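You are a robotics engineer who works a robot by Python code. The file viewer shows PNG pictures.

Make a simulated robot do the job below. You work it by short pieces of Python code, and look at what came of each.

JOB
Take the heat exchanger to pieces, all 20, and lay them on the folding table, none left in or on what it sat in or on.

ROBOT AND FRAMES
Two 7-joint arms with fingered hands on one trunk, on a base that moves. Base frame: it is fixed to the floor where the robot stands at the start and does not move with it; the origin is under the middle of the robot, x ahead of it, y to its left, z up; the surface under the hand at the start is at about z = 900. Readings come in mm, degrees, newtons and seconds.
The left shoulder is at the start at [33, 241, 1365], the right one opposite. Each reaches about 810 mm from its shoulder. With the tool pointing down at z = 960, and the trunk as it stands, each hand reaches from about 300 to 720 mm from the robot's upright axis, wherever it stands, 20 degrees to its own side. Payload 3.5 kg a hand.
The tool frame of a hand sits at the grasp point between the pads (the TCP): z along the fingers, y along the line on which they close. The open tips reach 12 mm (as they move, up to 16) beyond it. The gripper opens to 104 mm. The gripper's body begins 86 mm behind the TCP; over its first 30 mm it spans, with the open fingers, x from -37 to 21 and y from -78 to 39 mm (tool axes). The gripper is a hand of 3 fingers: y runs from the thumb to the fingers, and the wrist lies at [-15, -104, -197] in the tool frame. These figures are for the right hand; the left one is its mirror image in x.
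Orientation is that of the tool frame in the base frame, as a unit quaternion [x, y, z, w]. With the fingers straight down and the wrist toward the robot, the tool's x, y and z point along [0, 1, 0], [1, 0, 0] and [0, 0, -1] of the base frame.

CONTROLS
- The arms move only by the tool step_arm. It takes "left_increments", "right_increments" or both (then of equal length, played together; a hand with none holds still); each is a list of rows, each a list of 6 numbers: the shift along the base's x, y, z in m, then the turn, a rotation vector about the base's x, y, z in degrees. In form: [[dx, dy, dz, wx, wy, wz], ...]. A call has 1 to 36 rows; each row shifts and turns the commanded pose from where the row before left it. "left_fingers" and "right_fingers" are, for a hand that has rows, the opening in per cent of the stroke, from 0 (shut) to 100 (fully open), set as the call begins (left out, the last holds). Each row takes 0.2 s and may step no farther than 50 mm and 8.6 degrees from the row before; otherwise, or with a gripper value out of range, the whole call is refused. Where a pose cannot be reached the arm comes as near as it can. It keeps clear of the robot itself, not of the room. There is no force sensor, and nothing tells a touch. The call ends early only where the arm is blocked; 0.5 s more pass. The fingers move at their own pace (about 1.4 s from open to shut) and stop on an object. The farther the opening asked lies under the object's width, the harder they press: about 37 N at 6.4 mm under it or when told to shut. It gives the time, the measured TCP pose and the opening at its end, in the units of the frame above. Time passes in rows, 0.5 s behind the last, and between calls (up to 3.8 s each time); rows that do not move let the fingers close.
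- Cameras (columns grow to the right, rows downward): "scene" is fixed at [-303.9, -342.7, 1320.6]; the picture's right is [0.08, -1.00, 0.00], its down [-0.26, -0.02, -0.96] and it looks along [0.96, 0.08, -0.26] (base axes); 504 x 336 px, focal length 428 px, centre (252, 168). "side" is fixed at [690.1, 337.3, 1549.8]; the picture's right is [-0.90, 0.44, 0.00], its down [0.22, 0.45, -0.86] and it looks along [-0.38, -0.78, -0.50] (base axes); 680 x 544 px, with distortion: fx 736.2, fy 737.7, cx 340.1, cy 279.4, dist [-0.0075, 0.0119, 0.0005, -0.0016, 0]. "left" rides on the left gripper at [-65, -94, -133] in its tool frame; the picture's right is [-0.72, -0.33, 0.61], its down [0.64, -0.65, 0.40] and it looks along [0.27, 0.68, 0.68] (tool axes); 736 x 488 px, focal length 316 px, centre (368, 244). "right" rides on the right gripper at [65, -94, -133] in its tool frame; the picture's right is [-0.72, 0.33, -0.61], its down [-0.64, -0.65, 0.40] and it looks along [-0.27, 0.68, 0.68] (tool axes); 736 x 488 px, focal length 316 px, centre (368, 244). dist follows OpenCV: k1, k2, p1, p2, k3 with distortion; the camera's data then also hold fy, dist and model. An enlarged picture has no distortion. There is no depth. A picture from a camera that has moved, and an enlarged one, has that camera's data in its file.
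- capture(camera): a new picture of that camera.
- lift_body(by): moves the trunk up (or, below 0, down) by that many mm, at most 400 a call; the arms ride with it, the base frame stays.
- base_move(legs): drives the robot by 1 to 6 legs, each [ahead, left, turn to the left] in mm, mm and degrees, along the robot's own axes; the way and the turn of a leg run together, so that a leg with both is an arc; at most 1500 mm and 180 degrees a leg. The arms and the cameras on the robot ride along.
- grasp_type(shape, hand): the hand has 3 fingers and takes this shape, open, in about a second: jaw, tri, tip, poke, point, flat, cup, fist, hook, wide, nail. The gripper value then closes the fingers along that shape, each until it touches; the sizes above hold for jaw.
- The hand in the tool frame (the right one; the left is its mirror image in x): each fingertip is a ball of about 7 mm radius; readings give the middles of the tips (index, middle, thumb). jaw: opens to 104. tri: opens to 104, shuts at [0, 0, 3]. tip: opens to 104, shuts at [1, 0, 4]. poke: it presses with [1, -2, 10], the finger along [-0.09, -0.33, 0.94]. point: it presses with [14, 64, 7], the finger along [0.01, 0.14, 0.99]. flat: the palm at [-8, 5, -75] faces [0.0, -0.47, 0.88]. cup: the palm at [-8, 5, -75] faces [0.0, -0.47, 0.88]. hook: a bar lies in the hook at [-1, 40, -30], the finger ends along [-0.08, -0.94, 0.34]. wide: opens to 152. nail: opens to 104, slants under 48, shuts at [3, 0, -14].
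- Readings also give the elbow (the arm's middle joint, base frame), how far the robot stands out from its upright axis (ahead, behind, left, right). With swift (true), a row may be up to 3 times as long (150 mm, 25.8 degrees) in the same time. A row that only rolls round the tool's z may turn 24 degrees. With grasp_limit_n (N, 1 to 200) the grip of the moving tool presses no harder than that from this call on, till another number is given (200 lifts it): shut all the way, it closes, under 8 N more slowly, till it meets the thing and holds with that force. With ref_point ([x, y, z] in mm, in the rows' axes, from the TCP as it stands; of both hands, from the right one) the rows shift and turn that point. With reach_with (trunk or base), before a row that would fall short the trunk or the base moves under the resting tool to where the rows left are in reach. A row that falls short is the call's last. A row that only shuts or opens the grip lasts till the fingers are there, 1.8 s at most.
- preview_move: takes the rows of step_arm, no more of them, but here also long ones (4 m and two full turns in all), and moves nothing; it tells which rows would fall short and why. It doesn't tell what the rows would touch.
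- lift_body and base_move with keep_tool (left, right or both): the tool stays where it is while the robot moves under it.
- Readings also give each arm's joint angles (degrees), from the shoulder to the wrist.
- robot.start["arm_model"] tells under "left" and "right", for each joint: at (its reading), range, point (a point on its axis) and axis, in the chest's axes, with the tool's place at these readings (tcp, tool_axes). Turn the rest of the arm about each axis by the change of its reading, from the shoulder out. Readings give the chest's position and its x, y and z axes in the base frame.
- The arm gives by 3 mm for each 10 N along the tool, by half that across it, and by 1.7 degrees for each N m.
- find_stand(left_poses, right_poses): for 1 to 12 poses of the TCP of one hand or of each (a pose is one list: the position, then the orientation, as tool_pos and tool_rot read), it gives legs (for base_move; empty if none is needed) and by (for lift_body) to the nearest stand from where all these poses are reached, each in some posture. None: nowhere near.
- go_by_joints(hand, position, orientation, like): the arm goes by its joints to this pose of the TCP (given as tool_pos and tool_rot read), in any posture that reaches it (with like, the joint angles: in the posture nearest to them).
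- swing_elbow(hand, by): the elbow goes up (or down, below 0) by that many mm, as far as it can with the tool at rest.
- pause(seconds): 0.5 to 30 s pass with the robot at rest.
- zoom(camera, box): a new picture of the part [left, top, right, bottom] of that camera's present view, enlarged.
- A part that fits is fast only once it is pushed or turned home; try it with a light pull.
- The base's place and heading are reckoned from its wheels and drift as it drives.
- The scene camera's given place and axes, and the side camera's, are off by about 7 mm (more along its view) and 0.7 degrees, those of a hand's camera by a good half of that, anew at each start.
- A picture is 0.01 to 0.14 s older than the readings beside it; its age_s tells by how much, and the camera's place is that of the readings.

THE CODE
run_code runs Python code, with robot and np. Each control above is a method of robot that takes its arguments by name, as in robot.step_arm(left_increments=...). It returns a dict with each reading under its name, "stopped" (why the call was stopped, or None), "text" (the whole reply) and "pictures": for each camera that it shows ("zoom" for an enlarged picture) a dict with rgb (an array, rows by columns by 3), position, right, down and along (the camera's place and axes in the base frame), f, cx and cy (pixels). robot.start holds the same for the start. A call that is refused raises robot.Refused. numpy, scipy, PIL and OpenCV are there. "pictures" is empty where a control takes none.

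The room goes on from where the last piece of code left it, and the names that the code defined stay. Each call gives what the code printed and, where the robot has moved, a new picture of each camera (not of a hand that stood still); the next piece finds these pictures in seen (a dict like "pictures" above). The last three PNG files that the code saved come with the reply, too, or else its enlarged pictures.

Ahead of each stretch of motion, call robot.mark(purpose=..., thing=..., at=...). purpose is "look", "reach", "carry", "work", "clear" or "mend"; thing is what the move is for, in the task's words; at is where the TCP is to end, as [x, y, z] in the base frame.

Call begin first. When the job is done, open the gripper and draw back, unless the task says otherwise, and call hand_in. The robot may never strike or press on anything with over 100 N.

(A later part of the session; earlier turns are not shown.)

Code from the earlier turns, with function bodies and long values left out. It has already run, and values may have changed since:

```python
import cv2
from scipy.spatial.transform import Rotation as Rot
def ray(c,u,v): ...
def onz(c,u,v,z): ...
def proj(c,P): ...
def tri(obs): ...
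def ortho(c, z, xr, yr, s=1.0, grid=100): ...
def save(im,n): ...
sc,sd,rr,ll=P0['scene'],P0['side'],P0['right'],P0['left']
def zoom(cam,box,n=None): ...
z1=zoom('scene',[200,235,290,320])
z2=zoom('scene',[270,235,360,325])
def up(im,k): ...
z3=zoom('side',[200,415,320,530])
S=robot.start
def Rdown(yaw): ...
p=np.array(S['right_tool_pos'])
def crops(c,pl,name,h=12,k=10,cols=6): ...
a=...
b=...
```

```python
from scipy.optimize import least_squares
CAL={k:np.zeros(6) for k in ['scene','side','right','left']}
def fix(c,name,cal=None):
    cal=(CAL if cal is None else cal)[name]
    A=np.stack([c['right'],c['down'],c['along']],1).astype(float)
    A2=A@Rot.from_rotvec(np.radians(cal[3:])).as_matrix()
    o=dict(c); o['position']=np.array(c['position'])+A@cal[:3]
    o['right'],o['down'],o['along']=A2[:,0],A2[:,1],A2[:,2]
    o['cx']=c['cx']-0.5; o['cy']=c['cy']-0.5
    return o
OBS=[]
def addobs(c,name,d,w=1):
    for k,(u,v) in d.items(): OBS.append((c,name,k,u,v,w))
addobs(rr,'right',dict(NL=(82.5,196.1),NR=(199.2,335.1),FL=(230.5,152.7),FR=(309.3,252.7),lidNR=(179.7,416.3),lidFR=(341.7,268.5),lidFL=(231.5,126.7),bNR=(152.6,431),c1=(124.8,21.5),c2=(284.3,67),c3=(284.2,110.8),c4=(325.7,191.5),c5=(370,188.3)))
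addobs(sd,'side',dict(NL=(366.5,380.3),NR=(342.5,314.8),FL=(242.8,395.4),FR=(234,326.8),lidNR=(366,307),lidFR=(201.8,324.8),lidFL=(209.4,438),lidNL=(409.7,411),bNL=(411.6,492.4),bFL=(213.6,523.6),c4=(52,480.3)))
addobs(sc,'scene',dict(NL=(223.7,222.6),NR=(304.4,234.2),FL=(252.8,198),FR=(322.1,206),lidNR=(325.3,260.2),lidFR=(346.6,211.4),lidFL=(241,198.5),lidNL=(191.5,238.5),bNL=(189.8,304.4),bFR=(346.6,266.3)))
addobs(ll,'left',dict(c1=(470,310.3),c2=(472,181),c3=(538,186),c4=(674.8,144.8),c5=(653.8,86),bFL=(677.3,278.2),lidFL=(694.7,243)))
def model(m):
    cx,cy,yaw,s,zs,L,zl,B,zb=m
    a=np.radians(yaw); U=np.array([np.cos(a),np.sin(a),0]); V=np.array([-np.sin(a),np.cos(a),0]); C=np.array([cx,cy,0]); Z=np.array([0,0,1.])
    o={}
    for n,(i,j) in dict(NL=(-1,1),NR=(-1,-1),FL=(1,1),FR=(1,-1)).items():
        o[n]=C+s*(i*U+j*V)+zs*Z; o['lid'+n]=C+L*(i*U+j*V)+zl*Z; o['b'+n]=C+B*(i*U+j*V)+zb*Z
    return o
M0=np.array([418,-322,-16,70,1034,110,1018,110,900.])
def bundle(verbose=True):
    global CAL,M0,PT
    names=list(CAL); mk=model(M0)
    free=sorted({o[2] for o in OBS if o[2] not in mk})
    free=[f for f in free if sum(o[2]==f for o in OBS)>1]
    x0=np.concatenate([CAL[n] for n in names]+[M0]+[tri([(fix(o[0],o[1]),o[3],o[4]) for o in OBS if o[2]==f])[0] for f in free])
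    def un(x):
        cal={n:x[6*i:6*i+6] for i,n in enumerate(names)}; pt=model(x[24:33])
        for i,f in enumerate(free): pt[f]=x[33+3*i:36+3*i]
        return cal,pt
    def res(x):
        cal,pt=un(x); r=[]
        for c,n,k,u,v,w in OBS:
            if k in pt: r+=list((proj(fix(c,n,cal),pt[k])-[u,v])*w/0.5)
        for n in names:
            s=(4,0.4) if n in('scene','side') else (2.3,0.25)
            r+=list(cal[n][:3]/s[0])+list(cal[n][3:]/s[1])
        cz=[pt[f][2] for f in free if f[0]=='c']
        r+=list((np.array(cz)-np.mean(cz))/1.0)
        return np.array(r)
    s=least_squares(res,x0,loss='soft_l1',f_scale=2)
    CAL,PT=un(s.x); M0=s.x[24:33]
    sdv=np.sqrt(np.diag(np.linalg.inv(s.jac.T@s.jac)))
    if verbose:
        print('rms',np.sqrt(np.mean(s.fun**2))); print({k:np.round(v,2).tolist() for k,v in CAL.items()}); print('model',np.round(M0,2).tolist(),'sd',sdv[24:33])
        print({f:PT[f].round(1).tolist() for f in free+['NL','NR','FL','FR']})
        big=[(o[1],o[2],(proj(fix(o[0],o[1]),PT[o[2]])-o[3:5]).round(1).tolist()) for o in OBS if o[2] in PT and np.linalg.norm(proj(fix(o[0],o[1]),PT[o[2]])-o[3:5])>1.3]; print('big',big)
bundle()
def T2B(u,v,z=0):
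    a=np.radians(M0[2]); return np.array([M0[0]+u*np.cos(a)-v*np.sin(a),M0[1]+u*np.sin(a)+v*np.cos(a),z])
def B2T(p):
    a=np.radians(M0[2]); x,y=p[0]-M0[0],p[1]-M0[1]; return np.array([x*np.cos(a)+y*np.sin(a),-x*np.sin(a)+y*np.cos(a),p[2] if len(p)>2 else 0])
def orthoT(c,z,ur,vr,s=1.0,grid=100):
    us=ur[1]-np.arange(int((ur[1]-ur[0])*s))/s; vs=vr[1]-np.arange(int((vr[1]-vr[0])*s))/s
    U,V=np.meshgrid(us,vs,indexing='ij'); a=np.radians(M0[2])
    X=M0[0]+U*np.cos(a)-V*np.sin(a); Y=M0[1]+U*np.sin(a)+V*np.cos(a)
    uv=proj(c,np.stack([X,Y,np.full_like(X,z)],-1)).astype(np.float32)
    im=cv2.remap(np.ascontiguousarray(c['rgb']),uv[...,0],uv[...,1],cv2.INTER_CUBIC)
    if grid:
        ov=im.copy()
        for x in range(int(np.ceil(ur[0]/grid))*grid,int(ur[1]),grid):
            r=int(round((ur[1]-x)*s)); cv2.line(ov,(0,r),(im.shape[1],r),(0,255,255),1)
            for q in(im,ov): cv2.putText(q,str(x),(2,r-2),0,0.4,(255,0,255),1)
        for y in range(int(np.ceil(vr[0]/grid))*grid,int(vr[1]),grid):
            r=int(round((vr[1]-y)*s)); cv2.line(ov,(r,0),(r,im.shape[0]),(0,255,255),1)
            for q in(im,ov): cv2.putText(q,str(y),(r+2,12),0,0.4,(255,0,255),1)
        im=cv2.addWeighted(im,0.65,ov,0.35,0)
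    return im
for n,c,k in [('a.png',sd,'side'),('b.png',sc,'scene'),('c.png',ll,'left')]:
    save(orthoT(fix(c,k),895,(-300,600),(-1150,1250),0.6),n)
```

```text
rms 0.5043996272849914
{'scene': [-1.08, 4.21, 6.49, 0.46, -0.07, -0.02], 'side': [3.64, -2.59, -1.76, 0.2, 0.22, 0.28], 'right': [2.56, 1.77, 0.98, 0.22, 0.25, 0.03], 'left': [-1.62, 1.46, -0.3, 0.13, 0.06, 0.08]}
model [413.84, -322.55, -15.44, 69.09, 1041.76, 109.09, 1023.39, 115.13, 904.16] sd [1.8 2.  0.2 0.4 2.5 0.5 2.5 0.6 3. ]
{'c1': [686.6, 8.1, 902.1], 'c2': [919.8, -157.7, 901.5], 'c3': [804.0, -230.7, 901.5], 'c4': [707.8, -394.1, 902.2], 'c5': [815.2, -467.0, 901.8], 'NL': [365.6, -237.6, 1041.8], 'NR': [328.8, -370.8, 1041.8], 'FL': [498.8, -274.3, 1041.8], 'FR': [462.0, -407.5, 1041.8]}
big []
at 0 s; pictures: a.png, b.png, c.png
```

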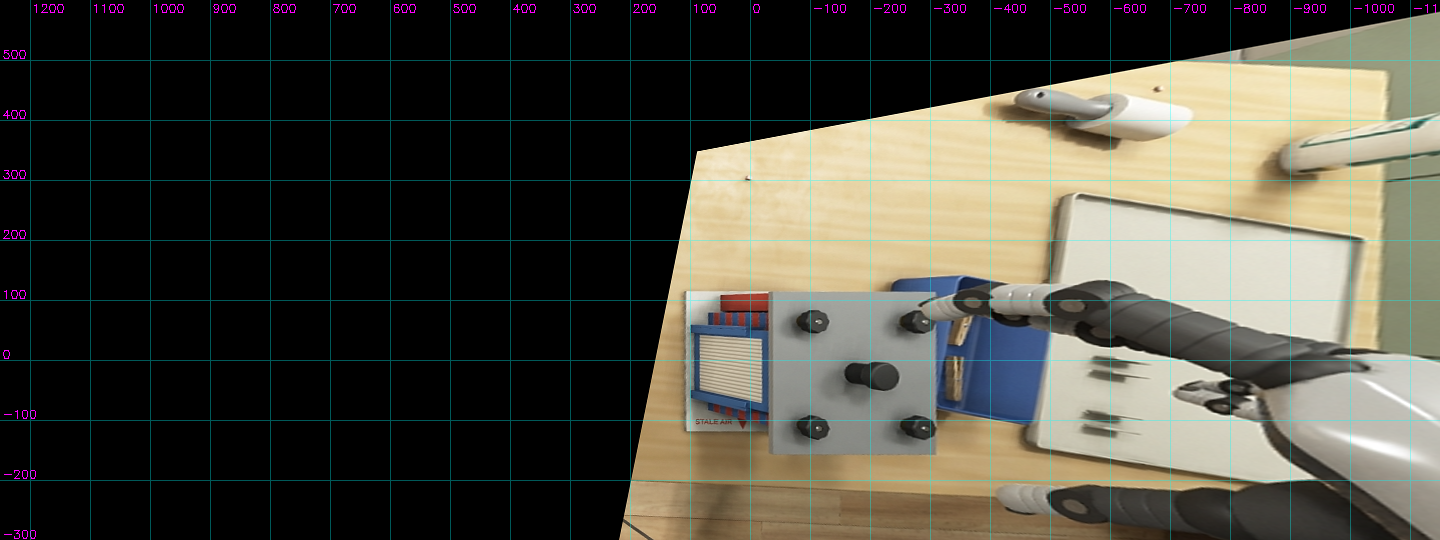

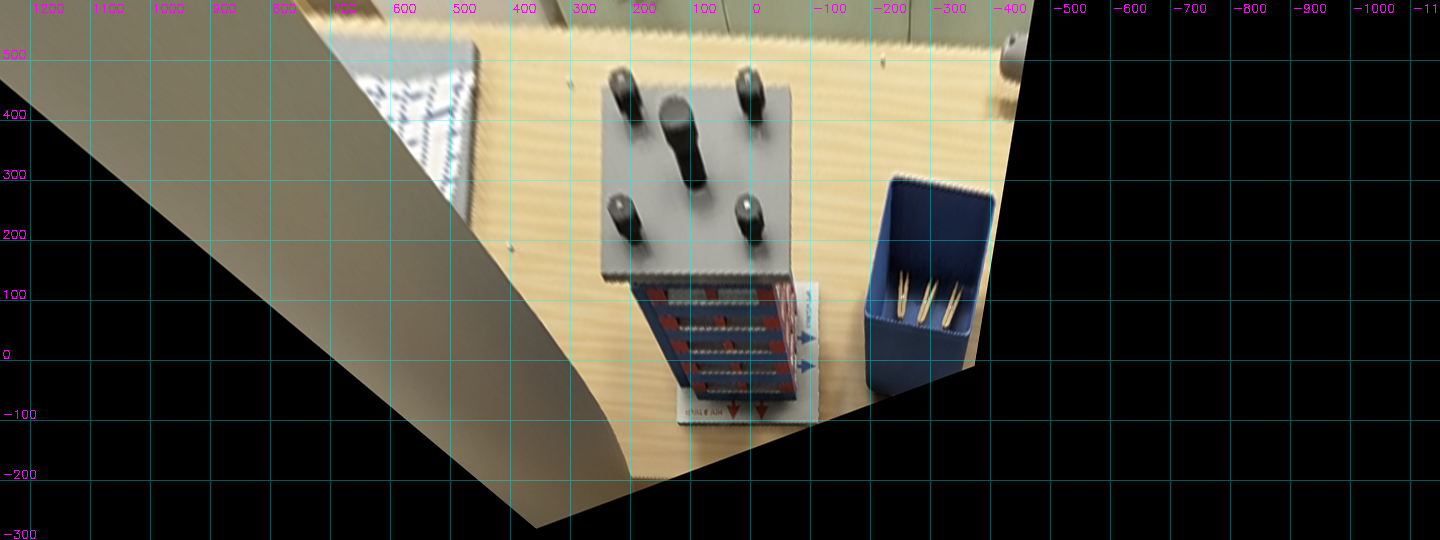

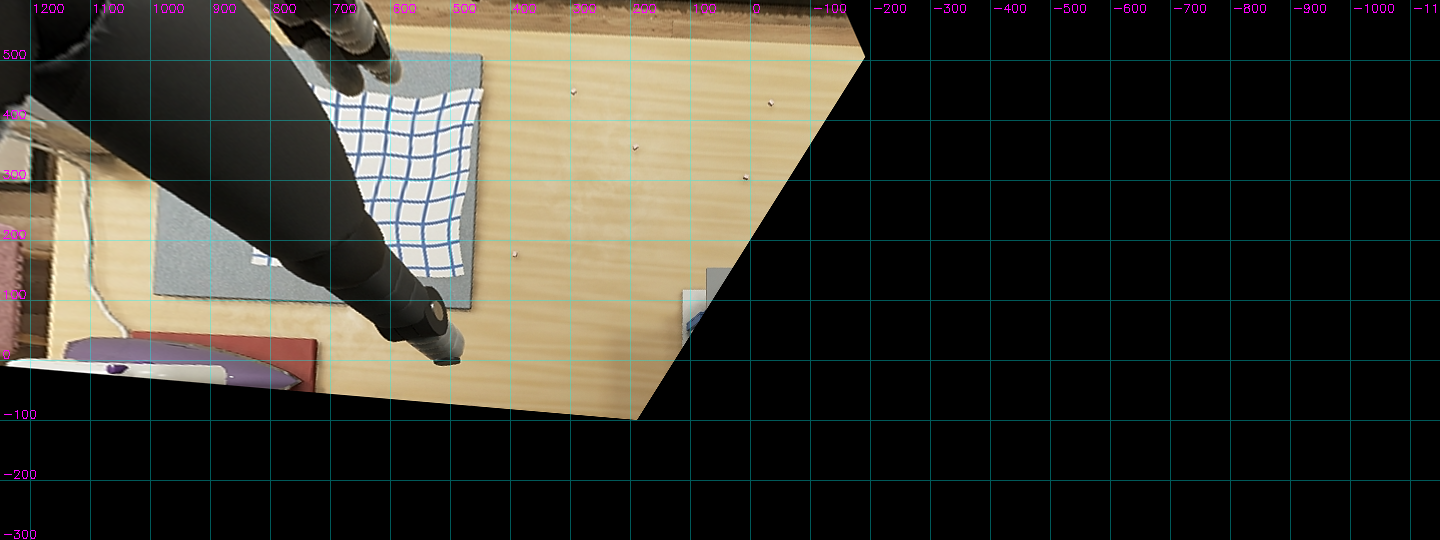

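```python
from scipy.spatial.transform import Slerp
ST=dict(robot.start); LOG=[]
def upd(r):
    global ST
    for k,v in r.items():
        if k!='pictures': ST[k]=v
    LOG.append(r)
    if r.get('stopped'): print('STOPPED:',r['stopped'])
    return r
def pose(h='right'): return np.array(ST[h+'_tool_pos'],float),Rot.from_quat(ST[h+'_tool_rot'])
def yawof(R):
    y=R.as_matrix()[:,1]; return np.degrees(np.arctan2(y[1],y[0]))
def show(h='right'):
    p,R=pose(h); m=R.as_matrix()
    print(h,'t',ST['clock'],'p',p,'T',B2T(p),'yaw %.1f'%yawof(R),'z',np.round(m[:,2]*57.3,1),'open',ST[h+'_opening'],'tips',ST[h+'_fingertips'],'q',ST[h+'_joint angles'],'elb',ST[h+'_elbow'])
def path(p0,R0,wps,v=40,w=8.0,blend=0,acc=0.45):
    # wps: list of (pos, Rot or rotvec-in-degrees from the previous, optional v). Smooth path, corners rounded by 'blend' mm
    P=[np.array(p0,float)];Rs=[R0];cost=[];
    for wp in wps:
        p,R=wp[0],wp[1]; vv=wp[2] if len(wp)>2 else v
        pa,Ra=P[-1],Rs[-1]; p=np.array(p,float)
        rv=np.zeros(3) if R is None else ((R*Ra.inv()).as_rotvec() if isinstance(R,Rot) else np.radians(np.array(R,float)))
        L=np.linalg.norm(p-pa); A=np.degrees(np.linalg.norm(rv))
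        n=max(2,int(max(L/1.0,A/0.4)))
        for i in range(1,n+1):
            P.append(pa+(p-pa)*i/n); Rs.append(Rot.from_rotvec(rv*i/n)*Ra); cost.append(max(L/vv,A/w,1e-6)/n)
    P=np.array(P); t=np.concatenate([[0],np.cumsum(cost)]); T=t[-1]
    if blend>0:
        s=np.concatenate([[0],np.cumsum(np.linalg.norm(np.diff(P,axis=0),axis=1)+1e-6)]); Q=P.copy()
        for i in range(len(P)):
            b=min(blend,s[i],s[-1]-s[i])
            if b>0.5:
                ss=np.linspace(s[i]-b,s[i]+b,15); Q[i]=[np.interp(ss,s,P[:,k]).mean() for k in range(3)]
        P=Q
    n=1
    while True:
        sp=np.array([min(1,acc*(i+1),acc*(n-i)) for i in range(n)])
        if sp.sum()>=T-1e-9: break
        n+=1
    ts=np.concatenate([[0],np.cumsum(sp)])*T/sp.sum(); ts[-1]=T
    sl=Slerp(t,Rot.concatenate(Rs)); RR=sl(np.clip(ts,0,T)); PP=np.stack([np.interp(ts,t,P[:,k]) for k in range(3)],1)
    return [list((PP[i+1]-PP[i])/1000)+list(np.degrees((RR[i+1]*RR[i].inv()).as_rotvec())) for i in range(n)]
def run(rows,h='right',f=None,**kw):
    r=None
    for i in range(0,len(rows),36):
        a={h+'_increments':[[float(x) for x in q] for q in rows[i:i+36]]}
        if f is not None: a[h+'_fingers']=float(f)
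        r=upd(robot.step_arm(**a,**kw))
        if r.get('stopped'): break
    return r
def go(wps,h='right',f=None,v=40,w=8.0,blend=0,pre=0,post=0,**kw):
    p,R=pose(h); rows=[[0]*6]*pre+path(p,R,wps,v,w,blend)+[[0]*6]*post
    return run(rows,h,f,**kw)
def prev(wps,h='right',v=40,w=8.0,blend=0,quiet=False):
    p,R=pose(h); rows=path(p,R,wps,v,w,blend)
    while len(rows)>36:
        v*=1.3;w*=1.3; rows=path(p,R,wps,v,w,blend)
    r=robot.preview_move(**{h+'_increments':[[float(x) for x in q] for q in rows]})
    if not quiet: print(len(rows),r['text'].split('\n')[0])
    return r
for n in ['NR','NL','FR','FL']:
    p=PT[n]+[0,0,3]
    for y0 in (-100,-80):
        rows=[list((p+[0,0,40]-pose()[0])/1000)+[0,0,y0],[0,0,-0.04,0,0,0]]+[[0,0,0,0,0,10]]*34
        r=robot.preview_move(right_increments=rows); t=r['text'].split('\n')[0]; print(n,y0,t[t.find('('):][:110] if '(' in t else t)
print(r.keys())
```

```text
NR -100 every row is in reach
NR -80 every row is in reach
NL -100 (row 1: joint 4 at its end (1 is at the shoulder); short by 152.0 mm and 73.0 degrees; another posture of the 
NL -80 (row 1: joint 4 at its end (1 is at the shoulder); short by 152.0 mm and 58.0 degrees; another posture of the 
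FR -100 (row 31: joint 6, 7 at its end (1 is at the shoulder); short by 3.0 mm and 11.0 degrees; another posture of th
FR -80 (row 29: joint 6, 7 at its end (1 is at the shoulder); short by 3.0 mm and 11.0 degrees; another posture of th
FL -100 (row 32: joint 6, 7 at its end (1 is at the shoulder); short by 3.0 mm and 11.0 degrees; another posture of th
FL -80 (row 30: joint 6, 7 at its end (1 is at the shoulder); short by 3.0 mm and 11.0 degrees; another posture of th
dict_keys(['stopped', 'text', 'right hand would fall short', 'right fingertips at the last pose, as now bent (base frame)', 'pictures'])
at 0 s; pictures: scene, side
```

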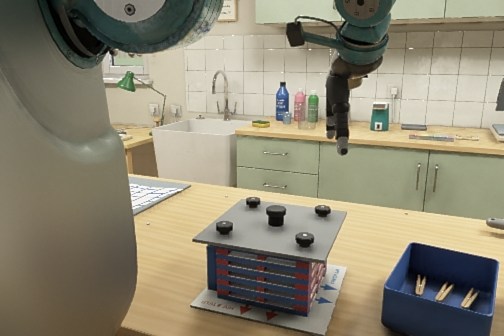

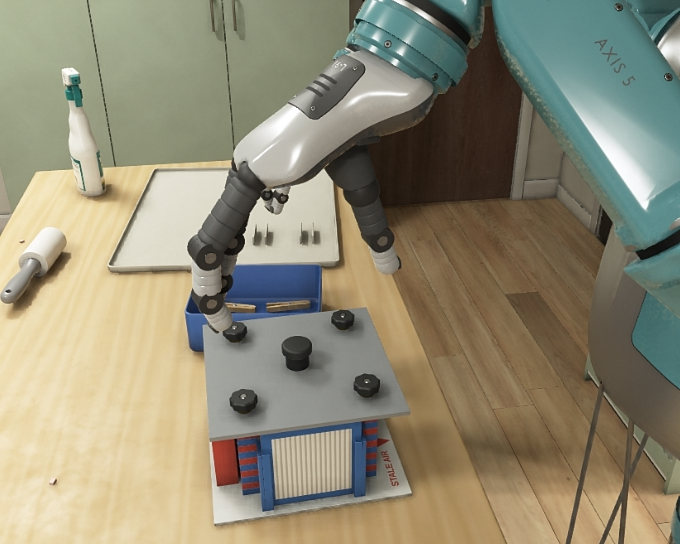

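```python
AM=robot.start['arm_model']
def fk(h,q,full=False):
    m=AM[h]; R=np.eye(3); t=np.zeros(3); pts=[];axs=[]
    for i in range(7):
        a=np.array(m['axis'][i]); p=np.array(m['point'][i])
        pts.append(R@p+t); axs.append(R@a)
        Ri=Rot.from_rotvec(a/np.linalg.norm(a)*np.radians(q[i]-m['at'][i])).as_matrix()
        t=t+R@(p-Ri@p); R=R@Ri
    P=R@np.array(m['tcp'])+t; A=R@np.array(m['tool_axes']).T
    return (P,A,np.array(pts),np.array(axs)) if full else (P,A)
def chest(): return np.array(ST['chest position'],float),np.array(ST['chest axes'],float).T
def ik(h,p,R,q0,ch=None,wn=0.02,it=60):
    c,C=chest() if ch is None else ch
    pt=C.T@(np.array(p)-c); Rt=C.T@R.as_matrix(); rg=np.array(AM[h]['range']); q=np.array(q0,float)
    for k in range(it):
        P,A,pts,axs=fk(h,q,True)
        e=np.concatenate([pt-P,200*Rot.from_matrix(Rt@A.T).as_rotvec()])
        if np.linalg.norm(e)<0.2: break
        J=np.vstack([np.cross(axs,P-pts).T,200*axs.T])
        act=np.ones(7)
        for _ in range(3):
            Ja=J*act; dq=np.degrees(Ja.T@np.linalg.solve(Ja@Ja.T+100*np.eye(6),e))
            bad=((q+dq>rg[:,1])&(dq>0)&(q>rg[:,1]-1e-6))|((q+dq<rg[:,0])&(dq<0)&(q<rg[:,0]+1e-6))
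            if not bad.any(): break
            act[bad]=0
        dq*=min(1,15/max(1e-9,abs(dq).max())); q=np.clip(q+dq,rg[:,0],rg[:,1])
    return q,np.linalg.norm(e),C@pts[3]+c
q=np.array(ST['right_joint angles'])
for n in ['NR','FL']:
    p=PT[n]+[0,0,3]; q1=q
    for y in list(range(0,-141,-20))+list(range(-120,241,30)):
        q1,e,el=ik('right',p,Rdown(y),q1); print(n,y,q1.round(),round(e,1),el.round())
for u,v,tilt in [(430,0,0),(430,0,15),(430,0,30),(430,200,0),(430,370,0),(430,-300,0),(360,0,0),(260,0,0),(260,-300,0),(260,370,0)]:
    R=Rot.from_rotvec(np.radians(-tilt)*(T2B(0,1)-T2B(0,0)))*Rdown(-16)
    r=robot.find_stand(right_poses=[T2B(u,v,912).tolist()+R.as_quat().tolist()]); print(u,v,tilt,T2B(u,v),r['text'].replace('\n',' '))
```

```text
NR 0 [ 10.  99. -44. 136.  25. -41.  77.] 0.0 [  49. -542. 1394.]
NR -20 [ 13.  91. -43. 140.  24. -64.  91.] 0.0 [  56. -542. 1352.]
NR -40 [ 16.  79. -41. 140.  25. -88. 101.] 0.0 [  71. -533. 1295.]
NR -60 [  20.   67.  -40.  137.   26. -109.  111.] 0.0 [  94. -511. 1243.]
NR -80 [  50.   66.  -71.  131.   42. -115.  139.] 0.0 [ 147. -506. 1274.]
NR -100 [  71.   63.  -91.  124.   59. -114.  162.] 0.0 [ 185. -495. 1304.]
NR -120 [  70.   61.  -87.  114.   71. -115.  172.] 11.8 [ 192. -490. 1302.]
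NR -140 [  67.   60.  -80.  101.   80. -115.  172.] 45.1 [ 191. -489. 1295.]
NR -120 [  70.   61.  -87.  114.   71. -115.  172.] 11.8 [ 192. -490. 1302.]
NR -90 [  72.   65.  -94.  128.   54. -112.  154.] 0.0 [ 177. -501. 1309.]
NR -60 [  73.   74. -100.  137.   36.  -98.  129.] 0.0 [ 135. -522. 1324.]
NR -30 [  74.   87. -104.  141.   25.  -74.  101.] 0.1 [  74. -540. 1344.]
NR 0 [  73.   96. -103.  136.   31.  -45.   66.] 0.0 [  25. -543. 1360.]
NR 30 [ 67.  98. -94. 126.  72. -28.   3.] 0.2 [  20. -543. 1368.]
NR 60 [ 68.  93. -92. 114. 114. -40. -58.] 0.1 [  46. -543. 1358.]
NR 90 [ 71.  84. -90. 102. 123. -62. -87.] 0.2 [  90. -537. 1342.]
NR 120 [  73.   74.  -89.   94.  120.  -81. -108.] 0.0 [ 137. -522. 1328.]
NR 150 [  75.   66.  -90.   91.  113.  -96. -126.] 0.0 [ 175. -504. 1320.]
NR 180 [  77.   60.  -92.   95.  102. -105. -144.] 0.0 [ 199. -489. 1318.]
NR 210 [  78.   58.  -96.  104.   90. -111. -162.] 0.0 [ 209. -482. 1319.]
NR 240 [ 115.   44. -147.  118.   89.  -84. -172.] 12.7 [ 253. -437. 1431.]
FL 0 [-65. 136.  32. 109.  40. -36.  97.] 0.0 [ 252. -438. 1432.]
FL -20 [-66. 142.  34. 109.  46. -51. 115.] 0.0 [ 271. -412. 1435.]
FL -40 [-66. 147.  35. 107.  56. -60. 128.] 8.7 [ 284. -391. 1441.]
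FL -60 [-66. 147.  38. 105.  67. -66. 138.] 28.2 [ 284. -390. 1442.]
FL -80 [-66. 147.  40. 102.  78. -71. 148.] 46.1 [ 284. -389. 1442.]
FL -100 [-66. 147.  41.  98.  89. -74. 158.] 61.3 [ 284. -389. 1443.]
FL -120 [-66. 147.  41.  94. 100. -76. 169.] 73.0 [ 284. -389. 1443.]
FL -140 [-66. 147.  39.  86. 115. -76. 172.] 82.4 [ 284. -390. 1442.]
FL -120 [-66. 147.  41.  94. 100. -76. 169.] 73.0 [ 284. -389. 1443.]
FL -90 [-66. 147.  40. 100.  83. -73. 153.] 54.1 [ 284. -389. 1443.]
FL -60 [-66. 147.  38. 105.  67. -66. 138.] 28.2 [ 284. -390. 1442.]
FL -30 [-66. 146.  34. 108.  51. -56. 123.] 0.0 [ 282. -394. 1440.]
FL 0 [-62. 140.  27. 109.  38. -33. 104.] 0.0 [ 259. -424. 1446.]
FL 30 [-59. 141.  18. 101.  31.  -4.  86.] 0.1 [ 256. -422. 1456.]
FL 60 [-63. 146.  15.  86.  21.  27.  75.] 0.1 [ 273. -403. 1449.]
FL 90 [-66. 147.  19.  76.   7.  46.  64.] 17.2 [ 282. -397. 1436.]
FL 120 [-66. 147.  24.  75.  -9.  58.  51.] 45.3 [ 282. -395. 1437.]
FL 150 [-66. 147.  30.  76. -26.  66.  37.] 67.4 [ 283. -393. 1439.]
FL 180 [-66. 147.  36.  81. -44.  72.  21.] 80.2 [ 284. -391. 1441.]
FL 210 [-66. 147.  39.  87. -62.  75.   5.] 82.2 [ 284. -389. 1442.]
FL 240 [-66. 147.  41.  94. -80.  76. -11.] 72.9 [ 284. -389. 1443.]
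430 0 0 [ 828.3 -437.     0. ] legs: [[0.0, -150.0, 0.0], [0.0, 0.0, 30.0]] by: -300.0
430 0 15 [ 828.3 -437.     0. ] legs: [[0.0, -150.0, 0.0], [0.0, 0.0, 30.0]] by: -300.0
430 0 30 [ 828.3 -437.     0. ] legs: [[0.0, -75.0, 0.0], [0.0, 0.0, 30.0]] by: -300.0
430 200 0 [ 881.6 -244.2    0. ] legs: [[75.0, 75.0, 0.0], [0.0, 0.0, 30.0]] by: -300.0
430 370 0 [926.8 -80.3   0. ] legs: [[75.0, 75.0, 0.0], [0.0, 0.0, 60.0]] by: -300.0
430 -300 0 [ 748.5 -726.2    0. ] legs: [[-75.0, -375.0, 0.0], [0.0, 0.0, 30.0]] by: -300.0
360 0 0 [ 760.9 -418.4    0. ] legs: [[0.0, -150.0, 0.0], [0.0, 0.0, 30.0]] by: -300.0
260 0 0 [ 664.5 -391.8    0. ] legs: [] by: -300.0
260 -300 0 [ 584.6 -680.9    0. ] legs: [[0.0, -150.0, 0.0]] by: -300.0
260 370 0 [762.9 -35.1   0. ] legs: [[75.0, 75.0, 0.0], [0.0, 0.0, 15.0]] by: -200.0
at 0 s; pictures: scene, side
```

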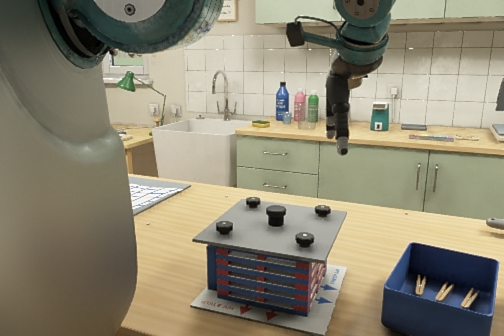

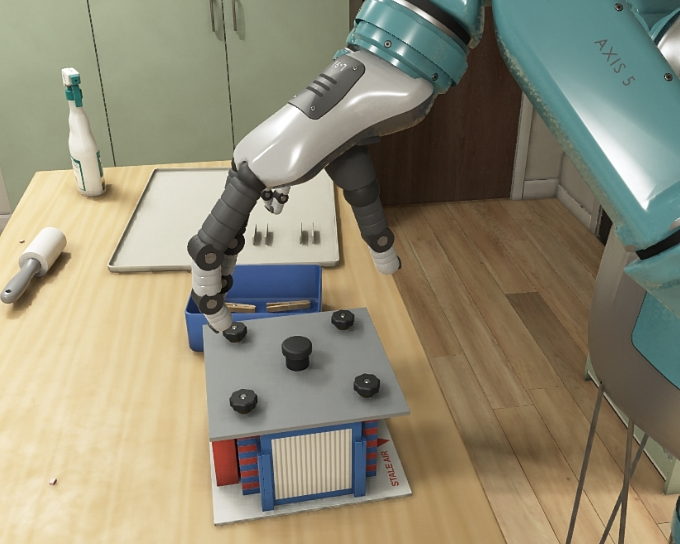

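```python
p=PT['NR'].copy()
robot.mark(purpose='reach',thing='near right nut of the heat exchanger',at=[float(p[0]),float(p[1]),1044.])
r=go([(p+[0,0,40],Rdown(-45))],f=52)
show(); print(r['text']); print(r['pictures'].keys())
```

```text
right t 1.5 p [ 333.3 -390.5 1126.8] T [ -59.5  -86.9 1126.8] yaw -26.4 z [  0.1   0.1 -57.3] open 51.3 tips [[6.3, 33.5, 4.5], [-10.9, 34.6, 4.0], [0.4, -33.2, 3.9]] q [5.7, 108.4, -24.0, 144.0, 43.0, -61.4, 97.3] elb [54.4, -529.7, 1449.0]
clock: 1.5
left_tool_pos: [529.3, -26.8, 1322.8]
left_tool_rot: [0.707, 0.707, 0.0, 0.0]
left_opening: 103.7
left_shape: jaw
left_fingertips: [[-5.5, 56.7, 2.6], [11.2, 58.9, 3.6], [0.3, -58.6, 2.0]]
left_joint angles: [82.8, -8.3, -42.6, 76.3, 25.2, -113.2, 48.2]
left_elbow: [328.4, 178.6, 1338.4]
right_tool_pos: [333.3, -390.5, 1126.8]
right_tool_rot: [0.85, 0.527, 0.001, 0.0]
right_opening: 51.3
right_shape: jaw
right_fingertips: [[6.3, 33.5, 4.5], [-10.9, 34.6, 4.0], [0.4, -33.2, 3.9]]
right_joint angles: [5.7, 108.4, -24.0, 144.0, 43.0, -61.4, 97.3]
right_elbow: [54.4, -529.7, 1449.0]
right hand out of reach, approached as far as the arm can: row 5 (row 5: joint 4 at its end (1 is at the shoulder); short by 21.0 mm and 8.0 degrees)
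right joints allow a turn about the tool's z of: [10.0, -360.0]
trunk travel left (down, up): [-459.0, 295.0]
robot x, y, heading: [0.6, 0.3, -0.2]
stands out: [606.0, 240.0, 300.0, 605.0]
chest position: [11.9, 0.3, 1365.3]
chest axes: [[0.9994, 0.0, -0.0354], [0.0, 1.0, -0.0001], [0.0354, 0.0001, 0.9994]]
dict_keys([])
at 2 s; pictures: scene, right, side
```

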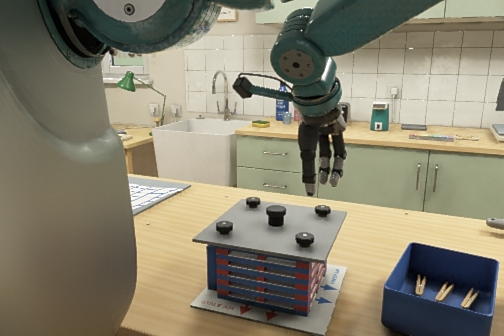

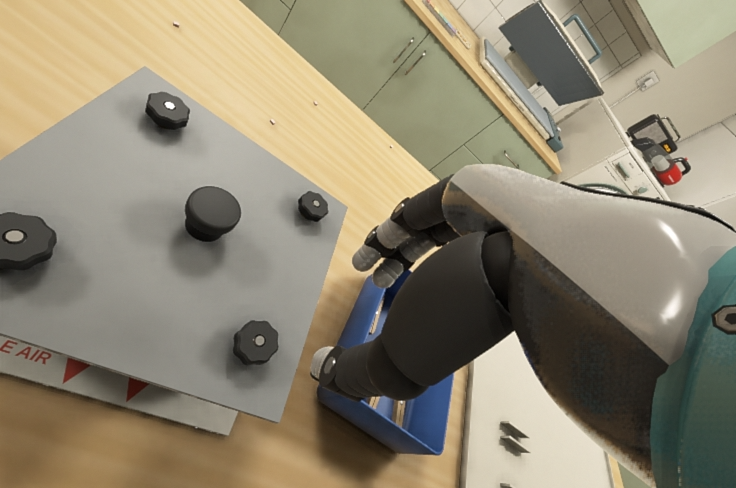

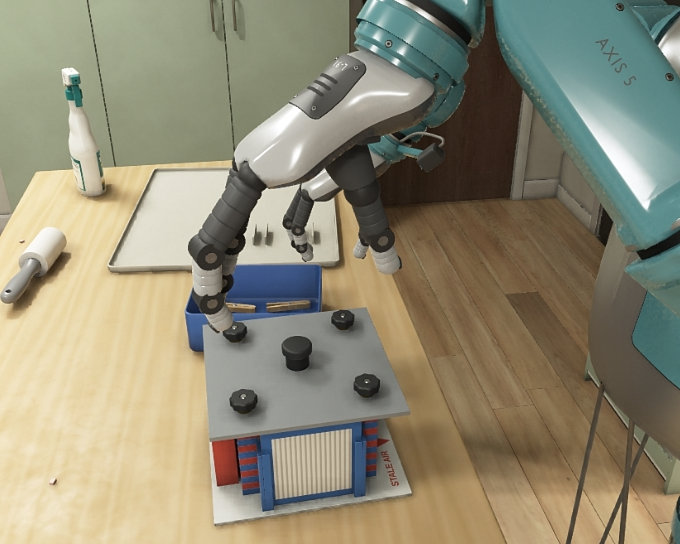

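```python
def run(rows,h='right',f=None,check=True,**kw):
    r=None
    for i in range(0,len(rows),36):
        a={h+'_increments':[[float(x) for x in q] for q in rows[i:i+36]]}
        if check and np.abs(np.array(rows[i:i+36])).max()>0:
            pv=robot.preview_move(**a)
            if 'every row is in reach' not in pv['text']: raise RuntimeError(pv['text'])
        if f is not None: a[h+'_fingers']=float(f)
        r=upd(robot.step_arm(**a,**kw))
        bad=[l for l in r['text'].split('\n') if 'out of reach' in l or 'short' in l or 'block' in l]
        if bad or r.get('stopped'): raise RuntimeError(str(bad)+str(r.get('stopped')))
    return r
def blob(c,u,v,h=9):
    # centre of the bright stud tip near (u,v)
    u0,v0=int(round(u)),int(round(v)); g=c['rgb'][max(0,v0-h):v0+h+1,max(0,u0-h):u0+h+1].astype(float).mean(2); k=8
    g=cv2.resize(g,None,fx=k,fy=k,interpolation=cv2.INTER_CUBIC)
    m=(g>(np.percentile(g,20)+np.percentile(g,96))/2).astype(np.uint8)
    n,lab,st,ce=cv2.connectedComponentsWithStats(m)
    ce=(ce+0.5)/k-0.5+[max(0,u0-h),max(0,v0-h)]
    i=1+np.argmin(np.linalg.norm(ce[1:]-[u,v],axis=1)+1e3*(st[1:,4]<100))
    return tuple(ce[i])
def pred(c,name,keys):
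    cf=fix(c,name); o=[]
    for k in keys:
        u,v=proj(cf,PT[k])
        if 3<u<c['rgb'].shape[1]-3 and 3<v<c['rgb'].shape[0]-3: o.append((k,float(u),float(v)))
    return o
c1=seen['right']
pl=pred(c1,'right',PT.keys()); crops(c1,pl,'a.png',cols=5)
for k,u,v in pl:
    if k in('NL','NR','FL','FR'): print(k,(round(u,1),round(v,1)),np.round(blob(c1,u,v,12),1))
```

```text
NL (18.7, 236.2) [ 14.4 235.6]
NR (262.6, 340.3) [259.4 340.1]
FL (172.1, 104.5) [169.3 104.8]
FR (318.6, 202.5) [315.9 202.8]
at 2 s; pictures: a.png
```

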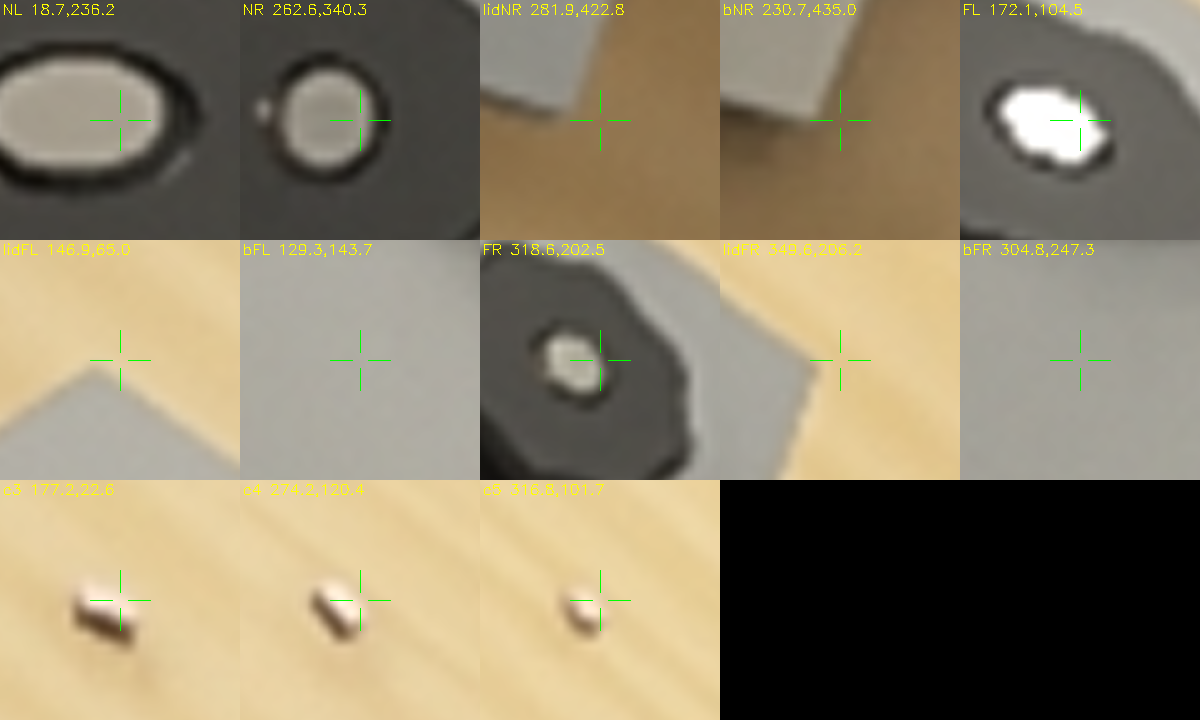

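```python
addobs(c1,'right',dict(NL=(14.4,235.6),NR=(259.4,340.1),FL=(169.3,104.8),FR=(315.9,202.8),lidNR=(278.8,421.8),bNR=(228.2,435.1),lidFL=(144.2,65.9),lidFR=(347.5,207),c3=(176,22.8),c4=(272,120.4),c5=(315.2,102.3)))
bundle()
p=PT['NR'].copy()
for y in (-26.4,-45,-60):
    prev([(p+[0,0,30],Rdown(y))]); prev([(p+[0,0,30],Rdown(y)),(p+[0,0,2],None),(p+[0,0,2],[0,0,240])],w=15)
```

```text
rms 0.6431624055815766
{'scene': [-1.9, 5.38, 4.45, 0.43, -0.15, -0.04], 'side': [2.62, 0.2, -10.08, 0.13, 0.14, 0.24], 'right': [2.51, 0.42, 1.99, 0.37, 0.19, 0.05], 'left': [-4.87, 1.22, 1.09, 0.11, -0.19, 0.11]}
model [417.51, -320.72, -15.36, 69.75, 1038.41, 109.99, 1019.81, 116.17, 899.46] sd [0.5 0.5 0.2 0.3 2.2 0.5 2.3 0.6 2.7]
{'c1': [692.7, 14.1, 898.4], 'c2': [928.6, -153.1, 897.8], 'c3': [811.6, -227.4, 897.6], 'c4': [714.1, -391.7, 898.2], 'c5': [822.5, -465.4, 897.5], 'NL': [368.7, -235.0, 1038.4], 'NR': [331.8, -369.5, 1038.4], 'FL': [503.3, -271.9, 1038.4], 'FR': [466.3, -406.5, 1038.4]}
big []
3 every row is in reach
20 every row is in reach
4 every row is in reach
20 every row is in reach
6 every row is in reach
21 every row is in reach
at 2 s; pictures: scene, side
```

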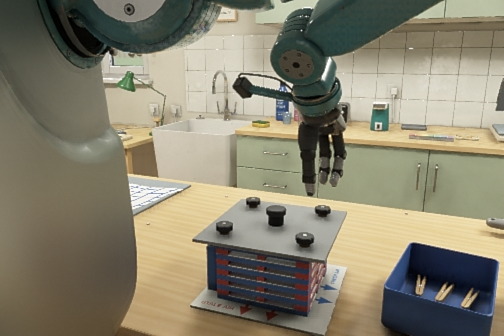

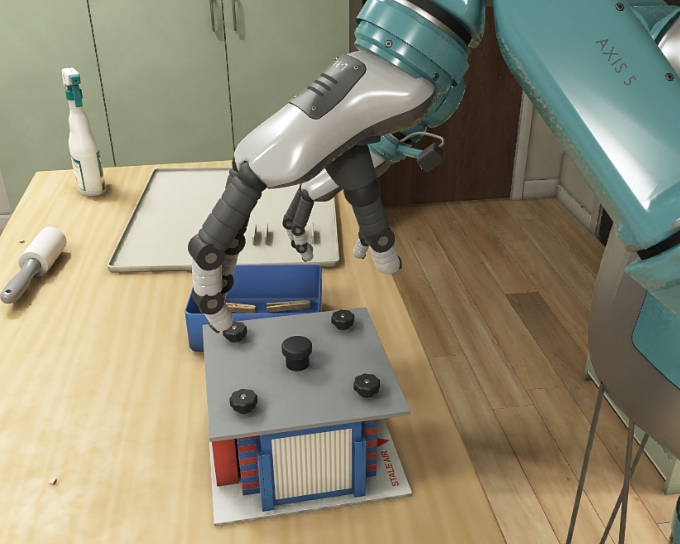

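```python
OFF=np.array([-1.5,0.5,0])
R=Rdown(-60); p=PT['NR']-R.apply(OFF)
go([(p+[0,0,26],R)],v=30); show()
c2=robot.capture(camera='right')['pictures']['right']
pl=pred(c2,'right',PT.keys()); crops(c2,pl,'a.png',cols=5)
for k,u,v in pl:
    if k in('NL','NR','FL','FR'): print(k,(round(u,1),round(v,1)),np.round(blob(c2,u,v,14),1))
z=zoom('scene',[270,180,354,256],'b.png')
```

```text
right t 3.2 p [ 335.2 -367.4 1063.8] T [ -67.   -66.8 1063.8] yaw -59.9 z [ -0.2   0.3 -57.3] open 52.9 tips [[5.6, 34.0, 3.3], [-10.9, 34.6, 4.0], [-0.6, -35.1, 2.6]] q [14.6, 60.7, -28.1, 138.1, 24.3, -115.0, 103.0] elb [89.3, -499.9, 1214.0]
NR (333.0, 322.7) [338.4 319.9]
FR (287.2, 133.3) [292.1 131.2]
at 3 s; pictures: scene, right, side, a.png, b.png
```

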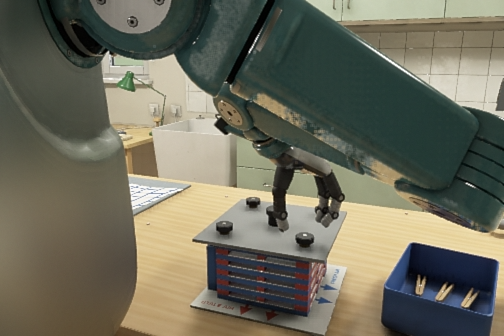

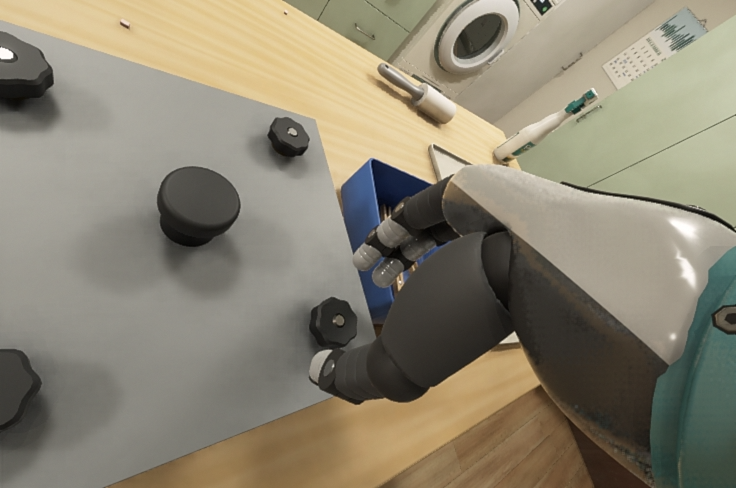

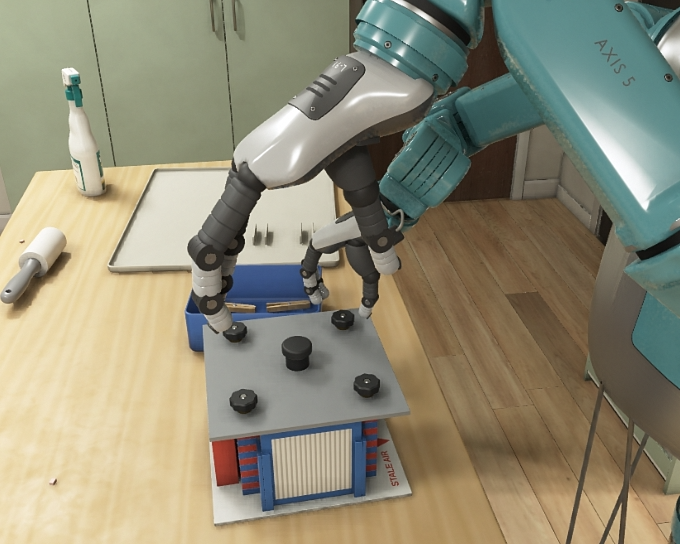

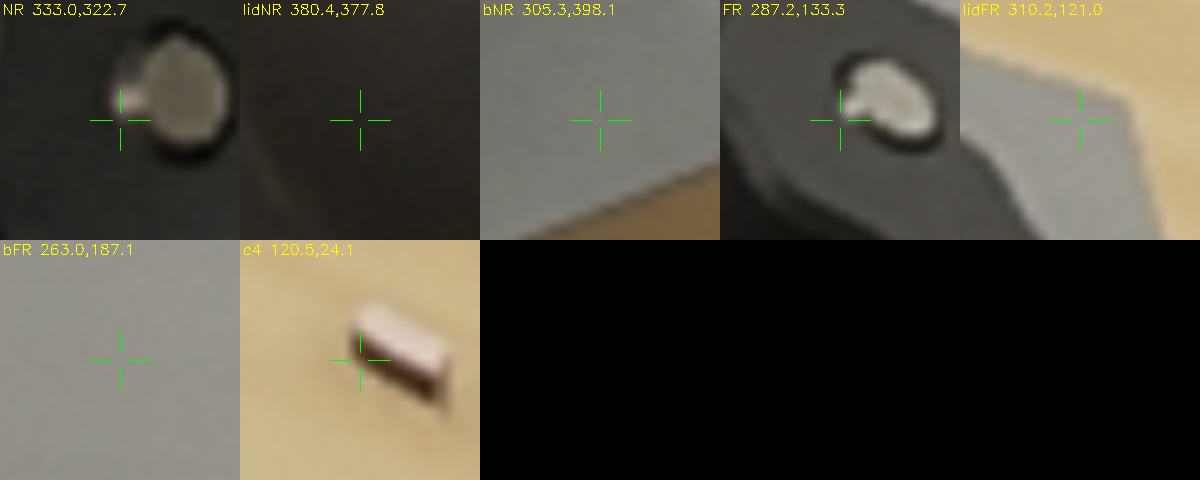

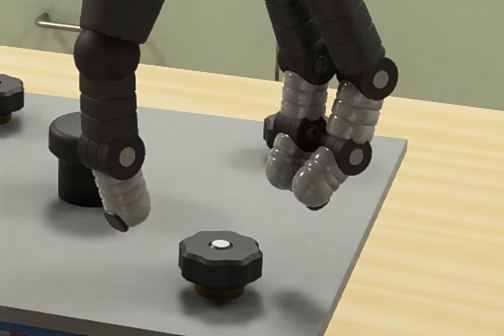

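```python
def tipsB(h='right'):
    p,R=pose(h); return p+R.apply(np.array(ST[h+'_fingertips']))
def overlay(c,name,pts,r=7,col=(0,255,0),k=1):
    cf=fix(c,name); im=np.ascontiguousarray(c['rgb']).copy()
    if k!=1: im=up(im,k)
    for P in pts:
        uv=(proj(cf,P)+0.5)*k-0.5; d=(np.array(P)-cf['position'])@cf['along']
        cv2.circle(im,(int(uv[0]*16),int(uv[1]*16)),int(16*k*max(1,r*cf['f']/d)),col,1,cv2.LINE_AA,4)
    return im
za=zoom('right',[280,230,440,410]); zb=zoom('scene',[270,190,354,250]); zc=zoom('side',[290,260,390,340])
save(overlay(za,'right',tipsB(),k=1.5),'a.png'); save(overlay(zb,'scene',tipsB(),k=2),'b.png'); save(overlay(zc,'side',tipsB(),k=1.3),'c.png')
print({k:v for k,v in za.items() if k!='rgb'}); print({k:v for k,v in c2.items() if k!='rgb'})
p,R=pose(); print(R.inv().apply(c2['position']-p), np.round(R.inv().apply(np.array([c2['right'],c2['down'],c2['along']]))*100,1))
```

```text
{'position': array([ 343.7, -254.3, 1196.9]), 'right': array([-0.5, -0.6,  0.6]), 'down': array([-0.9,  0.2, -0.4]), 'along': array([ 0.1, -0.7, -0.7]), 'f': 855.7, 'cx': 389.7, 'cy': 38.0, 'age_s': 0.02}
{'position': array([ 343.7, -254.3, 1196.9]), 'right': array([-0.5, -0.6,  0.6]), 'down': array([-0.9,  0.2, -0.4]), 'along': array([ 0.1, -0.7, -0.7]), 'f': 315.6, 'cx': 368.0, 'cy': 244.0, 'age_s': 0.02}
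[  64.1  -94.4 -132.5] [[-72.   32.4 -61.4]
 [-64.1 -65.1  40.7]
 [-26.8  68.7  67.6]]
at 3 s; pictures: a.png, b.png, c.png
```

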